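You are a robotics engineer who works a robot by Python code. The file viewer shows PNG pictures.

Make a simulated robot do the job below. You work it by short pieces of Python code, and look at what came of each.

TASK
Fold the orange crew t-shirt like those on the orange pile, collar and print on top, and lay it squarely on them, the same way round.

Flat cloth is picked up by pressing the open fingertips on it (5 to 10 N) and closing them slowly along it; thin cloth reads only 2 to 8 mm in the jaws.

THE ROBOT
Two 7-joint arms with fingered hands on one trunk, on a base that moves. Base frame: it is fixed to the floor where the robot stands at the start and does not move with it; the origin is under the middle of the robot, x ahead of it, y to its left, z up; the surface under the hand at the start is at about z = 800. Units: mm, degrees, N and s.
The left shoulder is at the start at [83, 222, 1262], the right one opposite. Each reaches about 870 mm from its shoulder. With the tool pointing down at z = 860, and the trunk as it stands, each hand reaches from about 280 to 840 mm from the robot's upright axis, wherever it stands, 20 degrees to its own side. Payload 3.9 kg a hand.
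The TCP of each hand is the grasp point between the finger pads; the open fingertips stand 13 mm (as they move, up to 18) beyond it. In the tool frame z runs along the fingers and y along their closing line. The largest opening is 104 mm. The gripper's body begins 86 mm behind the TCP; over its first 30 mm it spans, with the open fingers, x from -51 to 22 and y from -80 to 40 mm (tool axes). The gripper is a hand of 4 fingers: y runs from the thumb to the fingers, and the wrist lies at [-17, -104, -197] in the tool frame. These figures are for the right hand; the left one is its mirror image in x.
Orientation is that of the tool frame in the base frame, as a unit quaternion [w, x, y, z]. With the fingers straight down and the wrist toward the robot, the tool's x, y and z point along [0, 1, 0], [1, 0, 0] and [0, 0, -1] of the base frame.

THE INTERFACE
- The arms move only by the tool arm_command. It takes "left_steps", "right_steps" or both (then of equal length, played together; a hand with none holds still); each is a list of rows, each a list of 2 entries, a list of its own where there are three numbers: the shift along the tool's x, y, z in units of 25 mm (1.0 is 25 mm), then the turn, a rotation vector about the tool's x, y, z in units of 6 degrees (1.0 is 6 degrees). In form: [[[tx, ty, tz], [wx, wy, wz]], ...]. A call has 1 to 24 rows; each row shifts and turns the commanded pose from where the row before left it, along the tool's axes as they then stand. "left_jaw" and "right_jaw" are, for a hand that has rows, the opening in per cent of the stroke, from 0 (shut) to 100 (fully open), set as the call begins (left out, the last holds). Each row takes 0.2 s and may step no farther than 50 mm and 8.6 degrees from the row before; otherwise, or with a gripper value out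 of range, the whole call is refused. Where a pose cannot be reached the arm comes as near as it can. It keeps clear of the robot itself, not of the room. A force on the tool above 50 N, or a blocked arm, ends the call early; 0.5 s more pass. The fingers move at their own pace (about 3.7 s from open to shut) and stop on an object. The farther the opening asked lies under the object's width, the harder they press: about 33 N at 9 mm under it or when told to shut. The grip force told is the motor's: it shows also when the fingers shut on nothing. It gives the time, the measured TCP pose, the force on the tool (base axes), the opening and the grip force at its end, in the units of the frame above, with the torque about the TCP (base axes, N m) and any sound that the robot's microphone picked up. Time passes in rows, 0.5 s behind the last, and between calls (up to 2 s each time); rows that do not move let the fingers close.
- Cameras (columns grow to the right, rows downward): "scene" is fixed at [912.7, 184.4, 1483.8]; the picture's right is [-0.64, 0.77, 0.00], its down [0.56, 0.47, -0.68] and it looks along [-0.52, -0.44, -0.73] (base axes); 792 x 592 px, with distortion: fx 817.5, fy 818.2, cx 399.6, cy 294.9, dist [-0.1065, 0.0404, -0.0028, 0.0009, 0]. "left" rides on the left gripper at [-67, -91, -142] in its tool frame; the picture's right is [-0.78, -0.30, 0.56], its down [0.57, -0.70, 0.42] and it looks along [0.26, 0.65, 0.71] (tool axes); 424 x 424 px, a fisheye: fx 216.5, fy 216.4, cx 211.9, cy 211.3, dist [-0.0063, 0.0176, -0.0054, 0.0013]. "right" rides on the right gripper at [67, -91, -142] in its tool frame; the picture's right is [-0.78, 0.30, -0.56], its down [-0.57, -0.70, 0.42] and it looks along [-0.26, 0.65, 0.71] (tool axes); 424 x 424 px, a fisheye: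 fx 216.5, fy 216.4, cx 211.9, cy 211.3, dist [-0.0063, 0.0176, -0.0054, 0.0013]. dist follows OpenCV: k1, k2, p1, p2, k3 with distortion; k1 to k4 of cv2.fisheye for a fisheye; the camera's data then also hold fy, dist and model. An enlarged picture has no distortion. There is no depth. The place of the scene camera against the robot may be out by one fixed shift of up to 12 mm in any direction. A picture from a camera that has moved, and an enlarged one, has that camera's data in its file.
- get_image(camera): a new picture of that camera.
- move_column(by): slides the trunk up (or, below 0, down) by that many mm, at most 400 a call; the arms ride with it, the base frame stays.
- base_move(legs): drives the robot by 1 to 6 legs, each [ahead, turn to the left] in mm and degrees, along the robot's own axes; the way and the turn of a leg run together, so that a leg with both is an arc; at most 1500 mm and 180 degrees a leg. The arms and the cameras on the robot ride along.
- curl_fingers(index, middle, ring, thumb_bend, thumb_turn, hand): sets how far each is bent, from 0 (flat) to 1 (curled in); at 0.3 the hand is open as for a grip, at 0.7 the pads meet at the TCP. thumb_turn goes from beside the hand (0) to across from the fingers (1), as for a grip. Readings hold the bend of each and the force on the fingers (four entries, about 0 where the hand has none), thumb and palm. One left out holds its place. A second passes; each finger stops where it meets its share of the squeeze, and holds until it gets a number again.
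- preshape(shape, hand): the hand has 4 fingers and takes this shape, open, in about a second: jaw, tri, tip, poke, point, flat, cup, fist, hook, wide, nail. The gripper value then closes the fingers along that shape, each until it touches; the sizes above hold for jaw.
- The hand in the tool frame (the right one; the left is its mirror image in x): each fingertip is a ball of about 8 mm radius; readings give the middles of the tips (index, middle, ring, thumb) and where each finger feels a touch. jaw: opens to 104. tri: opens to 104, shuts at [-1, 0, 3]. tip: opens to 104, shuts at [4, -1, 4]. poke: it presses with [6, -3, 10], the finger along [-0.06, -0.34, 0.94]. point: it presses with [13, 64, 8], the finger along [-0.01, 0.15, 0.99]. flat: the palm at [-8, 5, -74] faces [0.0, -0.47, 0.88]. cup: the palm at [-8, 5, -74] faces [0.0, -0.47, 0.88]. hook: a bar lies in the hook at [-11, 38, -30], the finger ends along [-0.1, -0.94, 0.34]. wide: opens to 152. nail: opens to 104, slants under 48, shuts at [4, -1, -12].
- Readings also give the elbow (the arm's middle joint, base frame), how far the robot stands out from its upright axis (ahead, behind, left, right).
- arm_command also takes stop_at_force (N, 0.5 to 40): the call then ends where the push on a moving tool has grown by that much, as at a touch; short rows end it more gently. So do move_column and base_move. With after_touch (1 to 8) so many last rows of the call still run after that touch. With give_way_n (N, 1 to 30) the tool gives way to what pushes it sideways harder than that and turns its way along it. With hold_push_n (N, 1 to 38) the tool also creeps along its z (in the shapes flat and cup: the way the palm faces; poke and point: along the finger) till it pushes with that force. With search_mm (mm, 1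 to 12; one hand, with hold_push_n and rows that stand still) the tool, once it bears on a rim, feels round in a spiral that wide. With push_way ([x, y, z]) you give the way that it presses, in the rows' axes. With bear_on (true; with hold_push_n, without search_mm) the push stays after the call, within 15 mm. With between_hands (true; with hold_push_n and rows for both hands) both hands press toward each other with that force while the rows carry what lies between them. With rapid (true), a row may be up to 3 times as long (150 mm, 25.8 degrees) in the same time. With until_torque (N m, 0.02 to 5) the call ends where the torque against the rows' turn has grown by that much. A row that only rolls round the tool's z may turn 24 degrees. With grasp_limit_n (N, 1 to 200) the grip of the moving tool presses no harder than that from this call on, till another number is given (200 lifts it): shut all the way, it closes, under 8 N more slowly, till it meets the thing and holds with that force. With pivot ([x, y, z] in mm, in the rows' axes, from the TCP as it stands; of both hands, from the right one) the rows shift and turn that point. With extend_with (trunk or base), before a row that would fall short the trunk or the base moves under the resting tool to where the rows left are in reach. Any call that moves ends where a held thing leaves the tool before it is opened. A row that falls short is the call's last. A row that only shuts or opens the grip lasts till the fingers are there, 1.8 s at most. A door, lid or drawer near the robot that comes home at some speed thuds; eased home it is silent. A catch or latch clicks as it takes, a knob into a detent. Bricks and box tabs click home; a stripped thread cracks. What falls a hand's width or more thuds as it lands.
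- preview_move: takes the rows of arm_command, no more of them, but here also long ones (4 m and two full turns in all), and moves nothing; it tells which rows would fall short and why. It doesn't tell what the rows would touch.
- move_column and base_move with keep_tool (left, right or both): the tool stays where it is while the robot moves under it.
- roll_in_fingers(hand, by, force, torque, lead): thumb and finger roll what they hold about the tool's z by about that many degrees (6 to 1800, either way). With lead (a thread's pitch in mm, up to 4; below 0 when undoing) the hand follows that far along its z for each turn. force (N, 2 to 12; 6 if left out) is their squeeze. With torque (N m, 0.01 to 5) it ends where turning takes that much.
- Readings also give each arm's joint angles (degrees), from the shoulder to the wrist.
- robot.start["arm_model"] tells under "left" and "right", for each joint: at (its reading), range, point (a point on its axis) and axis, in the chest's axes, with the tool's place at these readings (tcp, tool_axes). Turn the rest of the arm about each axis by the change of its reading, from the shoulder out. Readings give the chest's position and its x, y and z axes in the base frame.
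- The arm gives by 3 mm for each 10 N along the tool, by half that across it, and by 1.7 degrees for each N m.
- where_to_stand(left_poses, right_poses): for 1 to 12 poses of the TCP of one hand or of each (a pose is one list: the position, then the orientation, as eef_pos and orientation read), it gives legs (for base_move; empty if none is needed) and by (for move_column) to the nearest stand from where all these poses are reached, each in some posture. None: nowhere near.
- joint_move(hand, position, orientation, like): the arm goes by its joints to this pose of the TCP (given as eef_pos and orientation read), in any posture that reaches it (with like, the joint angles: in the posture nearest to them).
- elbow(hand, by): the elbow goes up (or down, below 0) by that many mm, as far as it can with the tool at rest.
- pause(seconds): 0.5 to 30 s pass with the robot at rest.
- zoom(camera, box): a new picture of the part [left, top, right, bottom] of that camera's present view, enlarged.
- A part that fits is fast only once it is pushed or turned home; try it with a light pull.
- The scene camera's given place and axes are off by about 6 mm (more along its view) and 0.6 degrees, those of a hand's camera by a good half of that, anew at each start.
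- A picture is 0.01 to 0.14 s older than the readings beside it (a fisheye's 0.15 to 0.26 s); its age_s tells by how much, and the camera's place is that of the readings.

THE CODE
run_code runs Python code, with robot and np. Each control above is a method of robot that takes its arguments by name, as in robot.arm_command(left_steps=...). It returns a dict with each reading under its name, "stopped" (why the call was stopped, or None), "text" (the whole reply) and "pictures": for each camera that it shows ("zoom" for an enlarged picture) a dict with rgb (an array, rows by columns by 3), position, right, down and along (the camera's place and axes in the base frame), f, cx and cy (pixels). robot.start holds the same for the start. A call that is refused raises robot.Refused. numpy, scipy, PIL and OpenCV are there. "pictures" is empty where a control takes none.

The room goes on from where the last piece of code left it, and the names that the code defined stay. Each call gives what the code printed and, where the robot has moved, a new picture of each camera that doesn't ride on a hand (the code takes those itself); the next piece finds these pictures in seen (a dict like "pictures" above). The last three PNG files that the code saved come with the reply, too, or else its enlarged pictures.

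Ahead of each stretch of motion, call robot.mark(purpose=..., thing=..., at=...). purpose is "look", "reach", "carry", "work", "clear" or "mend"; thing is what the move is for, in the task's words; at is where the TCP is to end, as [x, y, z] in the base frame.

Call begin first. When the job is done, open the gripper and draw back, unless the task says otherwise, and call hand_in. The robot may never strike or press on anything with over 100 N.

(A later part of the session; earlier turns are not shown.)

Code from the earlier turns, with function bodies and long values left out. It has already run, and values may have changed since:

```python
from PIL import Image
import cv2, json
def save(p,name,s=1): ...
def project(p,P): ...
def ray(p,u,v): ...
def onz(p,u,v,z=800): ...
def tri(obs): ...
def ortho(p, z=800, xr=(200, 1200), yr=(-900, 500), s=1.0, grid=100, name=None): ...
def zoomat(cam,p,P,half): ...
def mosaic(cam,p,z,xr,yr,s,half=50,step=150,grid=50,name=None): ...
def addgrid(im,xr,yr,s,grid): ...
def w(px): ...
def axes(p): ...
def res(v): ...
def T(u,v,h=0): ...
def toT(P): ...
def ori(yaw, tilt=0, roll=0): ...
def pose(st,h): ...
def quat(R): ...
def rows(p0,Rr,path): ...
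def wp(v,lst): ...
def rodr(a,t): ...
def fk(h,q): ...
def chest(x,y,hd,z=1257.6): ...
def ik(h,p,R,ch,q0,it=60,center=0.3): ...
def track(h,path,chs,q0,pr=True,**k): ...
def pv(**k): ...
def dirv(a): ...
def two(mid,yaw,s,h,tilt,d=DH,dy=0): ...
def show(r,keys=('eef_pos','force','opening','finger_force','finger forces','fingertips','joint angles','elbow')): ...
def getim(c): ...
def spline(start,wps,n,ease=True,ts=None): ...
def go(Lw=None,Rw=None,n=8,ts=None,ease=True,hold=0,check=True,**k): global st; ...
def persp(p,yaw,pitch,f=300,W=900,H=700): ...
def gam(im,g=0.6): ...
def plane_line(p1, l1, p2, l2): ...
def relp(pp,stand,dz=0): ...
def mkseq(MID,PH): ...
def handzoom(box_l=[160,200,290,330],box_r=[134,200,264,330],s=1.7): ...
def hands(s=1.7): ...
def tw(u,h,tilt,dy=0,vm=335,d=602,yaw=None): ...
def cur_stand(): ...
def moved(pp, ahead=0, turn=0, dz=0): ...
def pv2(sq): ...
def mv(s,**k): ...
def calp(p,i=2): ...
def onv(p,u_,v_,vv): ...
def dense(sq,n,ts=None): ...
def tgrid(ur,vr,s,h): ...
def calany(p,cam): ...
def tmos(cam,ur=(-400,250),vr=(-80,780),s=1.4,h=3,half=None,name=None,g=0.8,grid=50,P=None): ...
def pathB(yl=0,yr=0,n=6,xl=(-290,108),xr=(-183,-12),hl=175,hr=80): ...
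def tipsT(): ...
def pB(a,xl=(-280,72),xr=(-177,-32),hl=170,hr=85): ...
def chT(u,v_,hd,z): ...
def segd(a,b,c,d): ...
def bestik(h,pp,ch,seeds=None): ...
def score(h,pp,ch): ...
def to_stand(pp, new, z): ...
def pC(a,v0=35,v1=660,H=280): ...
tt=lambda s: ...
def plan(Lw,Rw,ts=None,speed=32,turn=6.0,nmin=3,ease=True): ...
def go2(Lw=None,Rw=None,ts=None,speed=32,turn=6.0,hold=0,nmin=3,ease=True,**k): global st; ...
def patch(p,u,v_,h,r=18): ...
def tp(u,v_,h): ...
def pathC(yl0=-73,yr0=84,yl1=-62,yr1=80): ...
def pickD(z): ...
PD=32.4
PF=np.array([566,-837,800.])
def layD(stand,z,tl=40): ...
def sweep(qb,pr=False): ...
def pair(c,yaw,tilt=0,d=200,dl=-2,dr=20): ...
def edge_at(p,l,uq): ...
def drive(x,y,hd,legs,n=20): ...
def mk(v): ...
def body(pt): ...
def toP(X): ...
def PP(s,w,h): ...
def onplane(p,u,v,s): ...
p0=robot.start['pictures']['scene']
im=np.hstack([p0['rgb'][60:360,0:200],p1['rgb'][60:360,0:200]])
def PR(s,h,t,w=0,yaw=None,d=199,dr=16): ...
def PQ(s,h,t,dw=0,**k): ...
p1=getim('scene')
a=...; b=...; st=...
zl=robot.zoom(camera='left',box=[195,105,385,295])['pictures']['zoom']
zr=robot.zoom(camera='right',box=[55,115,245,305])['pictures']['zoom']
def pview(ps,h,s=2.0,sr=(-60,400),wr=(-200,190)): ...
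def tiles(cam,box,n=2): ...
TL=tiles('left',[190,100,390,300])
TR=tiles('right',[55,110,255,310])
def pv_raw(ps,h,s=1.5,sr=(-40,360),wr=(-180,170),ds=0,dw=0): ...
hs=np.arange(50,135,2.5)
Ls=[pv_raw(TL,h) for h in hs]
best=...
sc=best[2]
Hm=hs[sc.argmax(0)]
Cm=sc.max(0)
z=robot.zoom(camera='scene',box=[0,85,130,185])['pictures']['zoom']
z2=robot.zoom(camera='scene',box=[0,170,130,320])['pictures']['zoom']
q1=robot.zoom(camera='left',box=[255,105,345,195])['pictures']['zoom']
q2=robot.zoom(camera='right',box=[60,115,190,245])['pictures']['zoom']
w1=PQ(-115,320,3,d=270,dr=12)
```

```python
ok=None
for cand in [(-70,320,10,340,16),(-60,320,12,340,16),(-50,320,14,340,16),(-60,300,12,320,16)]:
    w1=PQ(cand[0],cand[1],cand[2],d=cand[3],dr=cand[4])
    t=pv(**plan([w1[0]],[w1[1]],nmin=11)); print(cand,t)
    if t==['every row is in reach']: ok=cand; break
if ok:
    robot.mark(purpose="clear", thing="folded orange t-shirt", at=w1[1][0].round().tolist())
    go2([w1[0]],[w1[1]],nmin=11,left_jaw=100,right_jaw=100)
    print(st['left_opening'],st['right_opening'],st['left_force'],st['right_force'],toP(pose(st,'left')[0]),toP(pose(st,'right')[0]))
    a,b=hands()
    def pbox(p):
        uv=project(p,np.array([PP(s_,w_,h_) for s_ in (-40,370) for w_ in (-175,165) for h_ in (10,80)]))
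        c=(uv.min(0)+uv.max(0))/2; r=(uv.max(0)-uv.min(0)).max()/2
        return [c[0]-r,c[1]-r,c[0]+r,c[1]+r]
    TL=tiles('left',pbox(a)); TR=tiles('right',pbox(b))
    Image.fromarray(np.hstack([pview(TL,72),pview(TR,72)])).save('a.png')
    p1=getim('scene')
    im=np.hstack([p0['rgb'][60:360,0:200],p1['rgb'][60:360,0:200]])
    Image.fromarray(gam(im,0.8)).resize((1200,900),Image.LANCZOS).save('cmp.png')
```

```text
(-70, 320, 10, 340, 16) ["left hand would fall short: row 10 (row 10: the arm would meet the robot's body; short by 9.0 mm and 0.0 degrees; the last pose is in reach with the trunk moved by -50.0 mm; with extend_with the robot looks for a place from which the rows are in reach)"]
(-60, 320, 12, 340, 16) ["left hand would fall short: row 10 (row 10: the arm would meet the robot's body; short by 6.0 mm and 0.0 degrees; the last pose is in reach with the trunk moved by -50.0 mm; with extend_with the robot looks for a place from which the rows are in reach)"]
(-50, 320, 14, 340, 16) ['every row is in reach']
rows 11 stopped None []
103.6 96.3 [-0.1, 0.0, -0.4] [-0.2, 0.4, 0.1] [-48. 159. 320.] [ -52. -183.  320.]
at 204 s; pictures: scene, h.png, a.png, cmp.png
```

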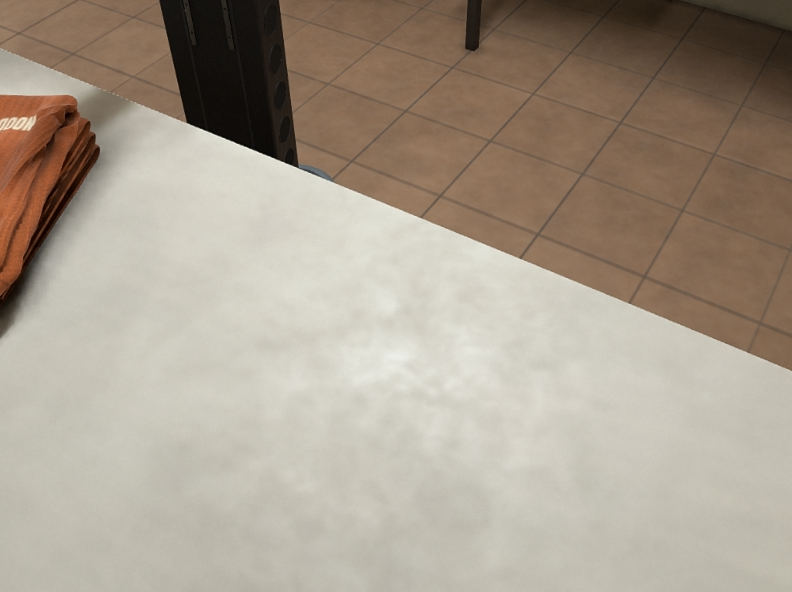

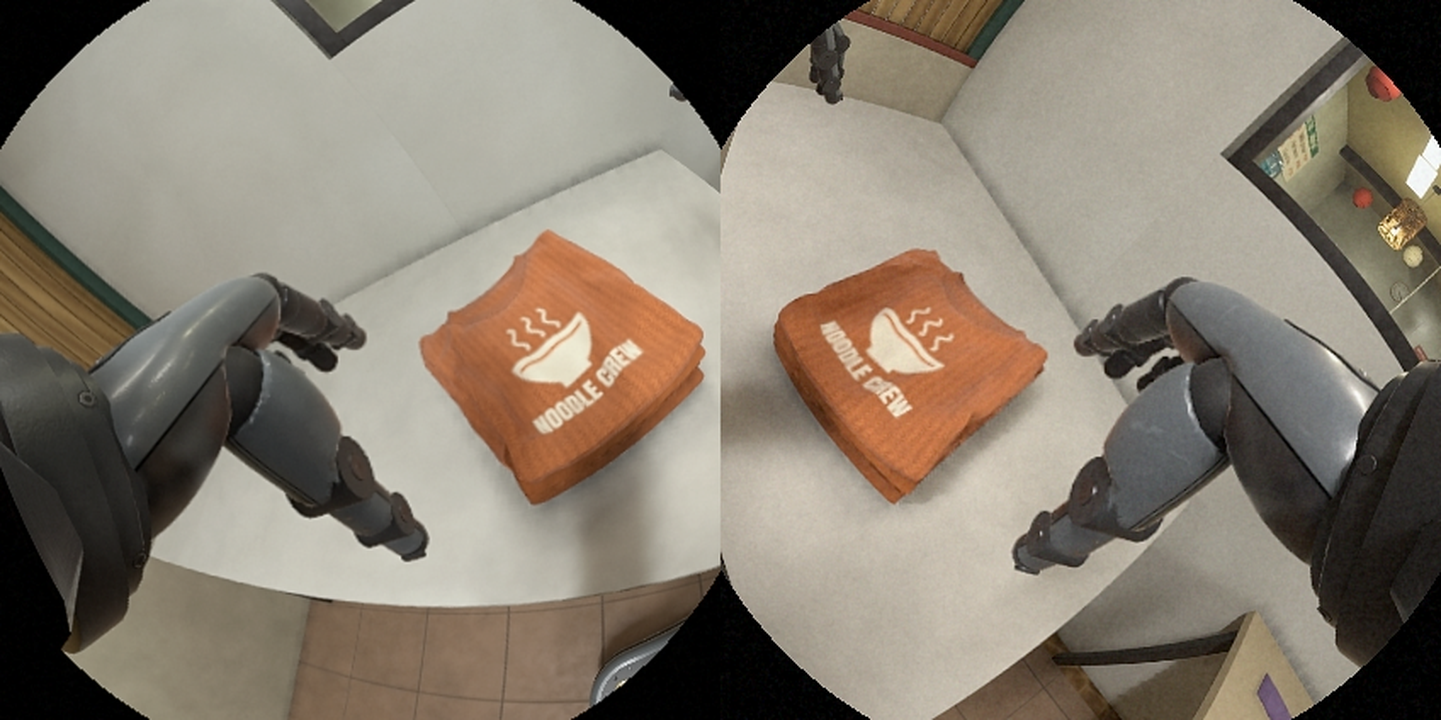

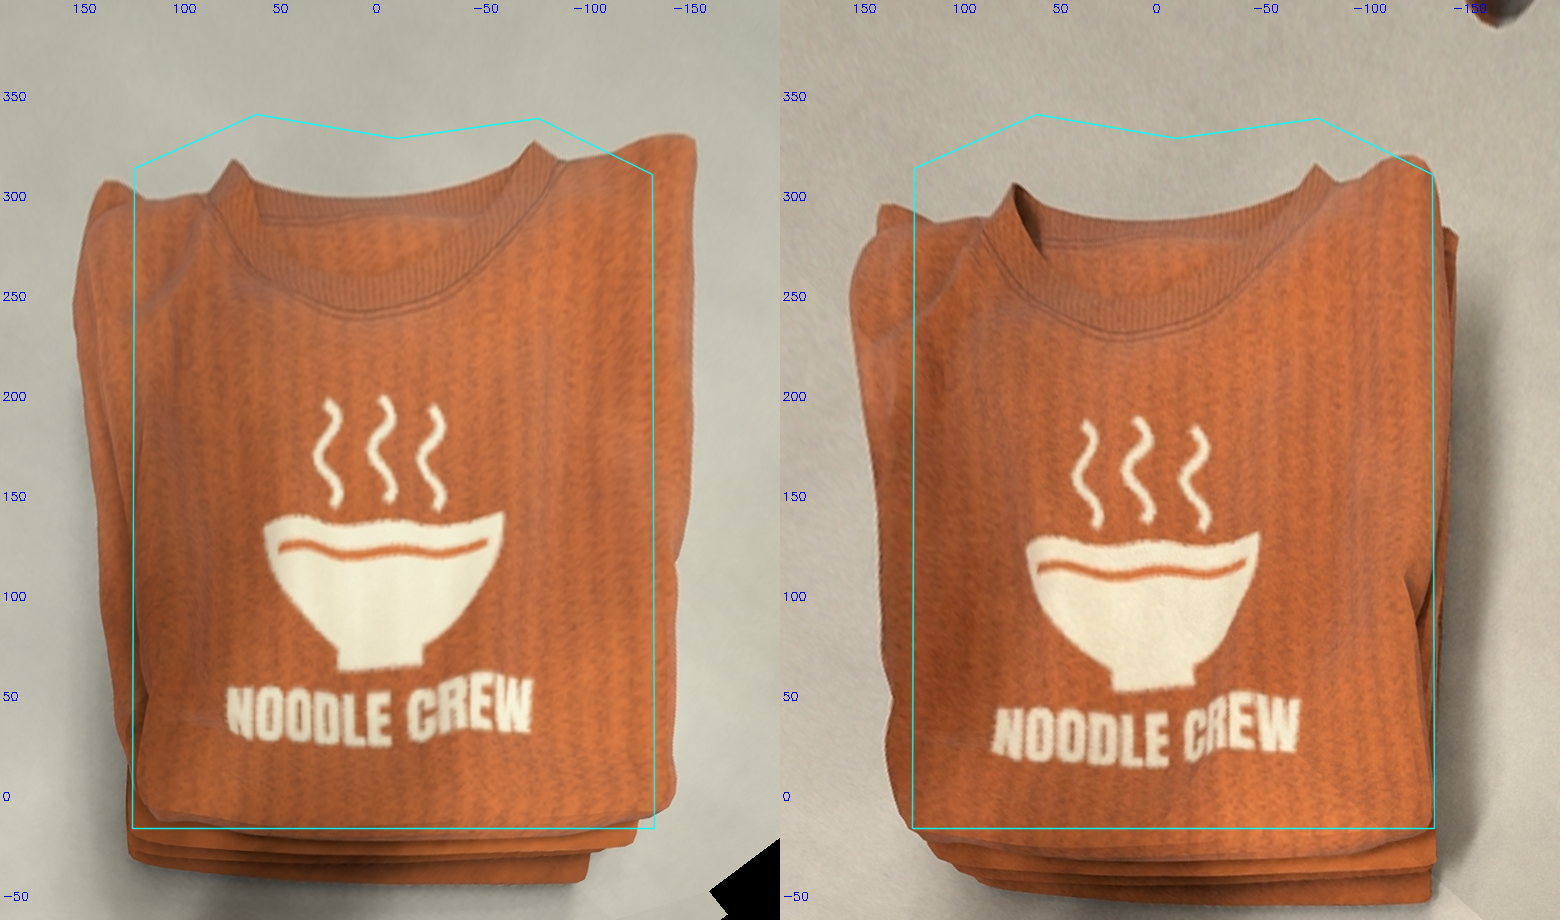

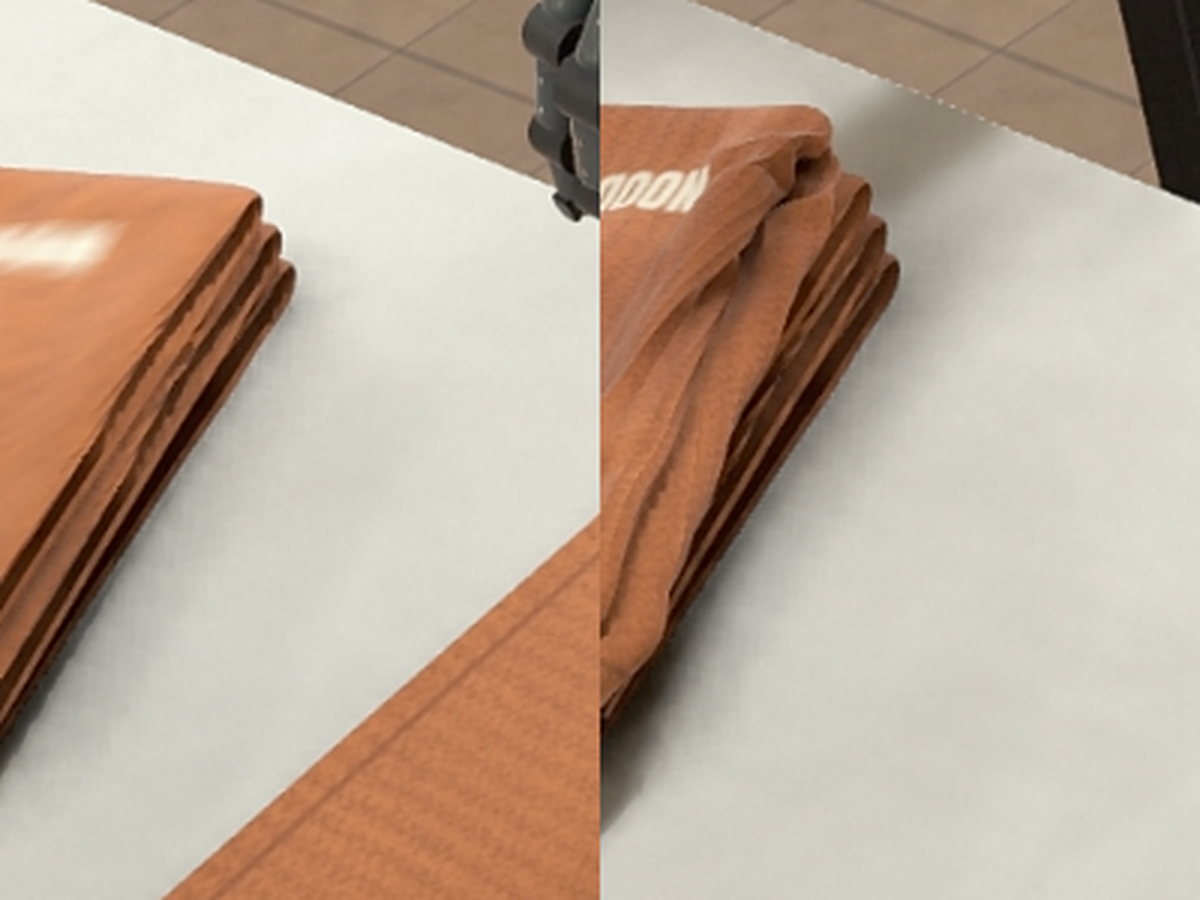

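Request:
hand_in()

```text
Handed in.
```

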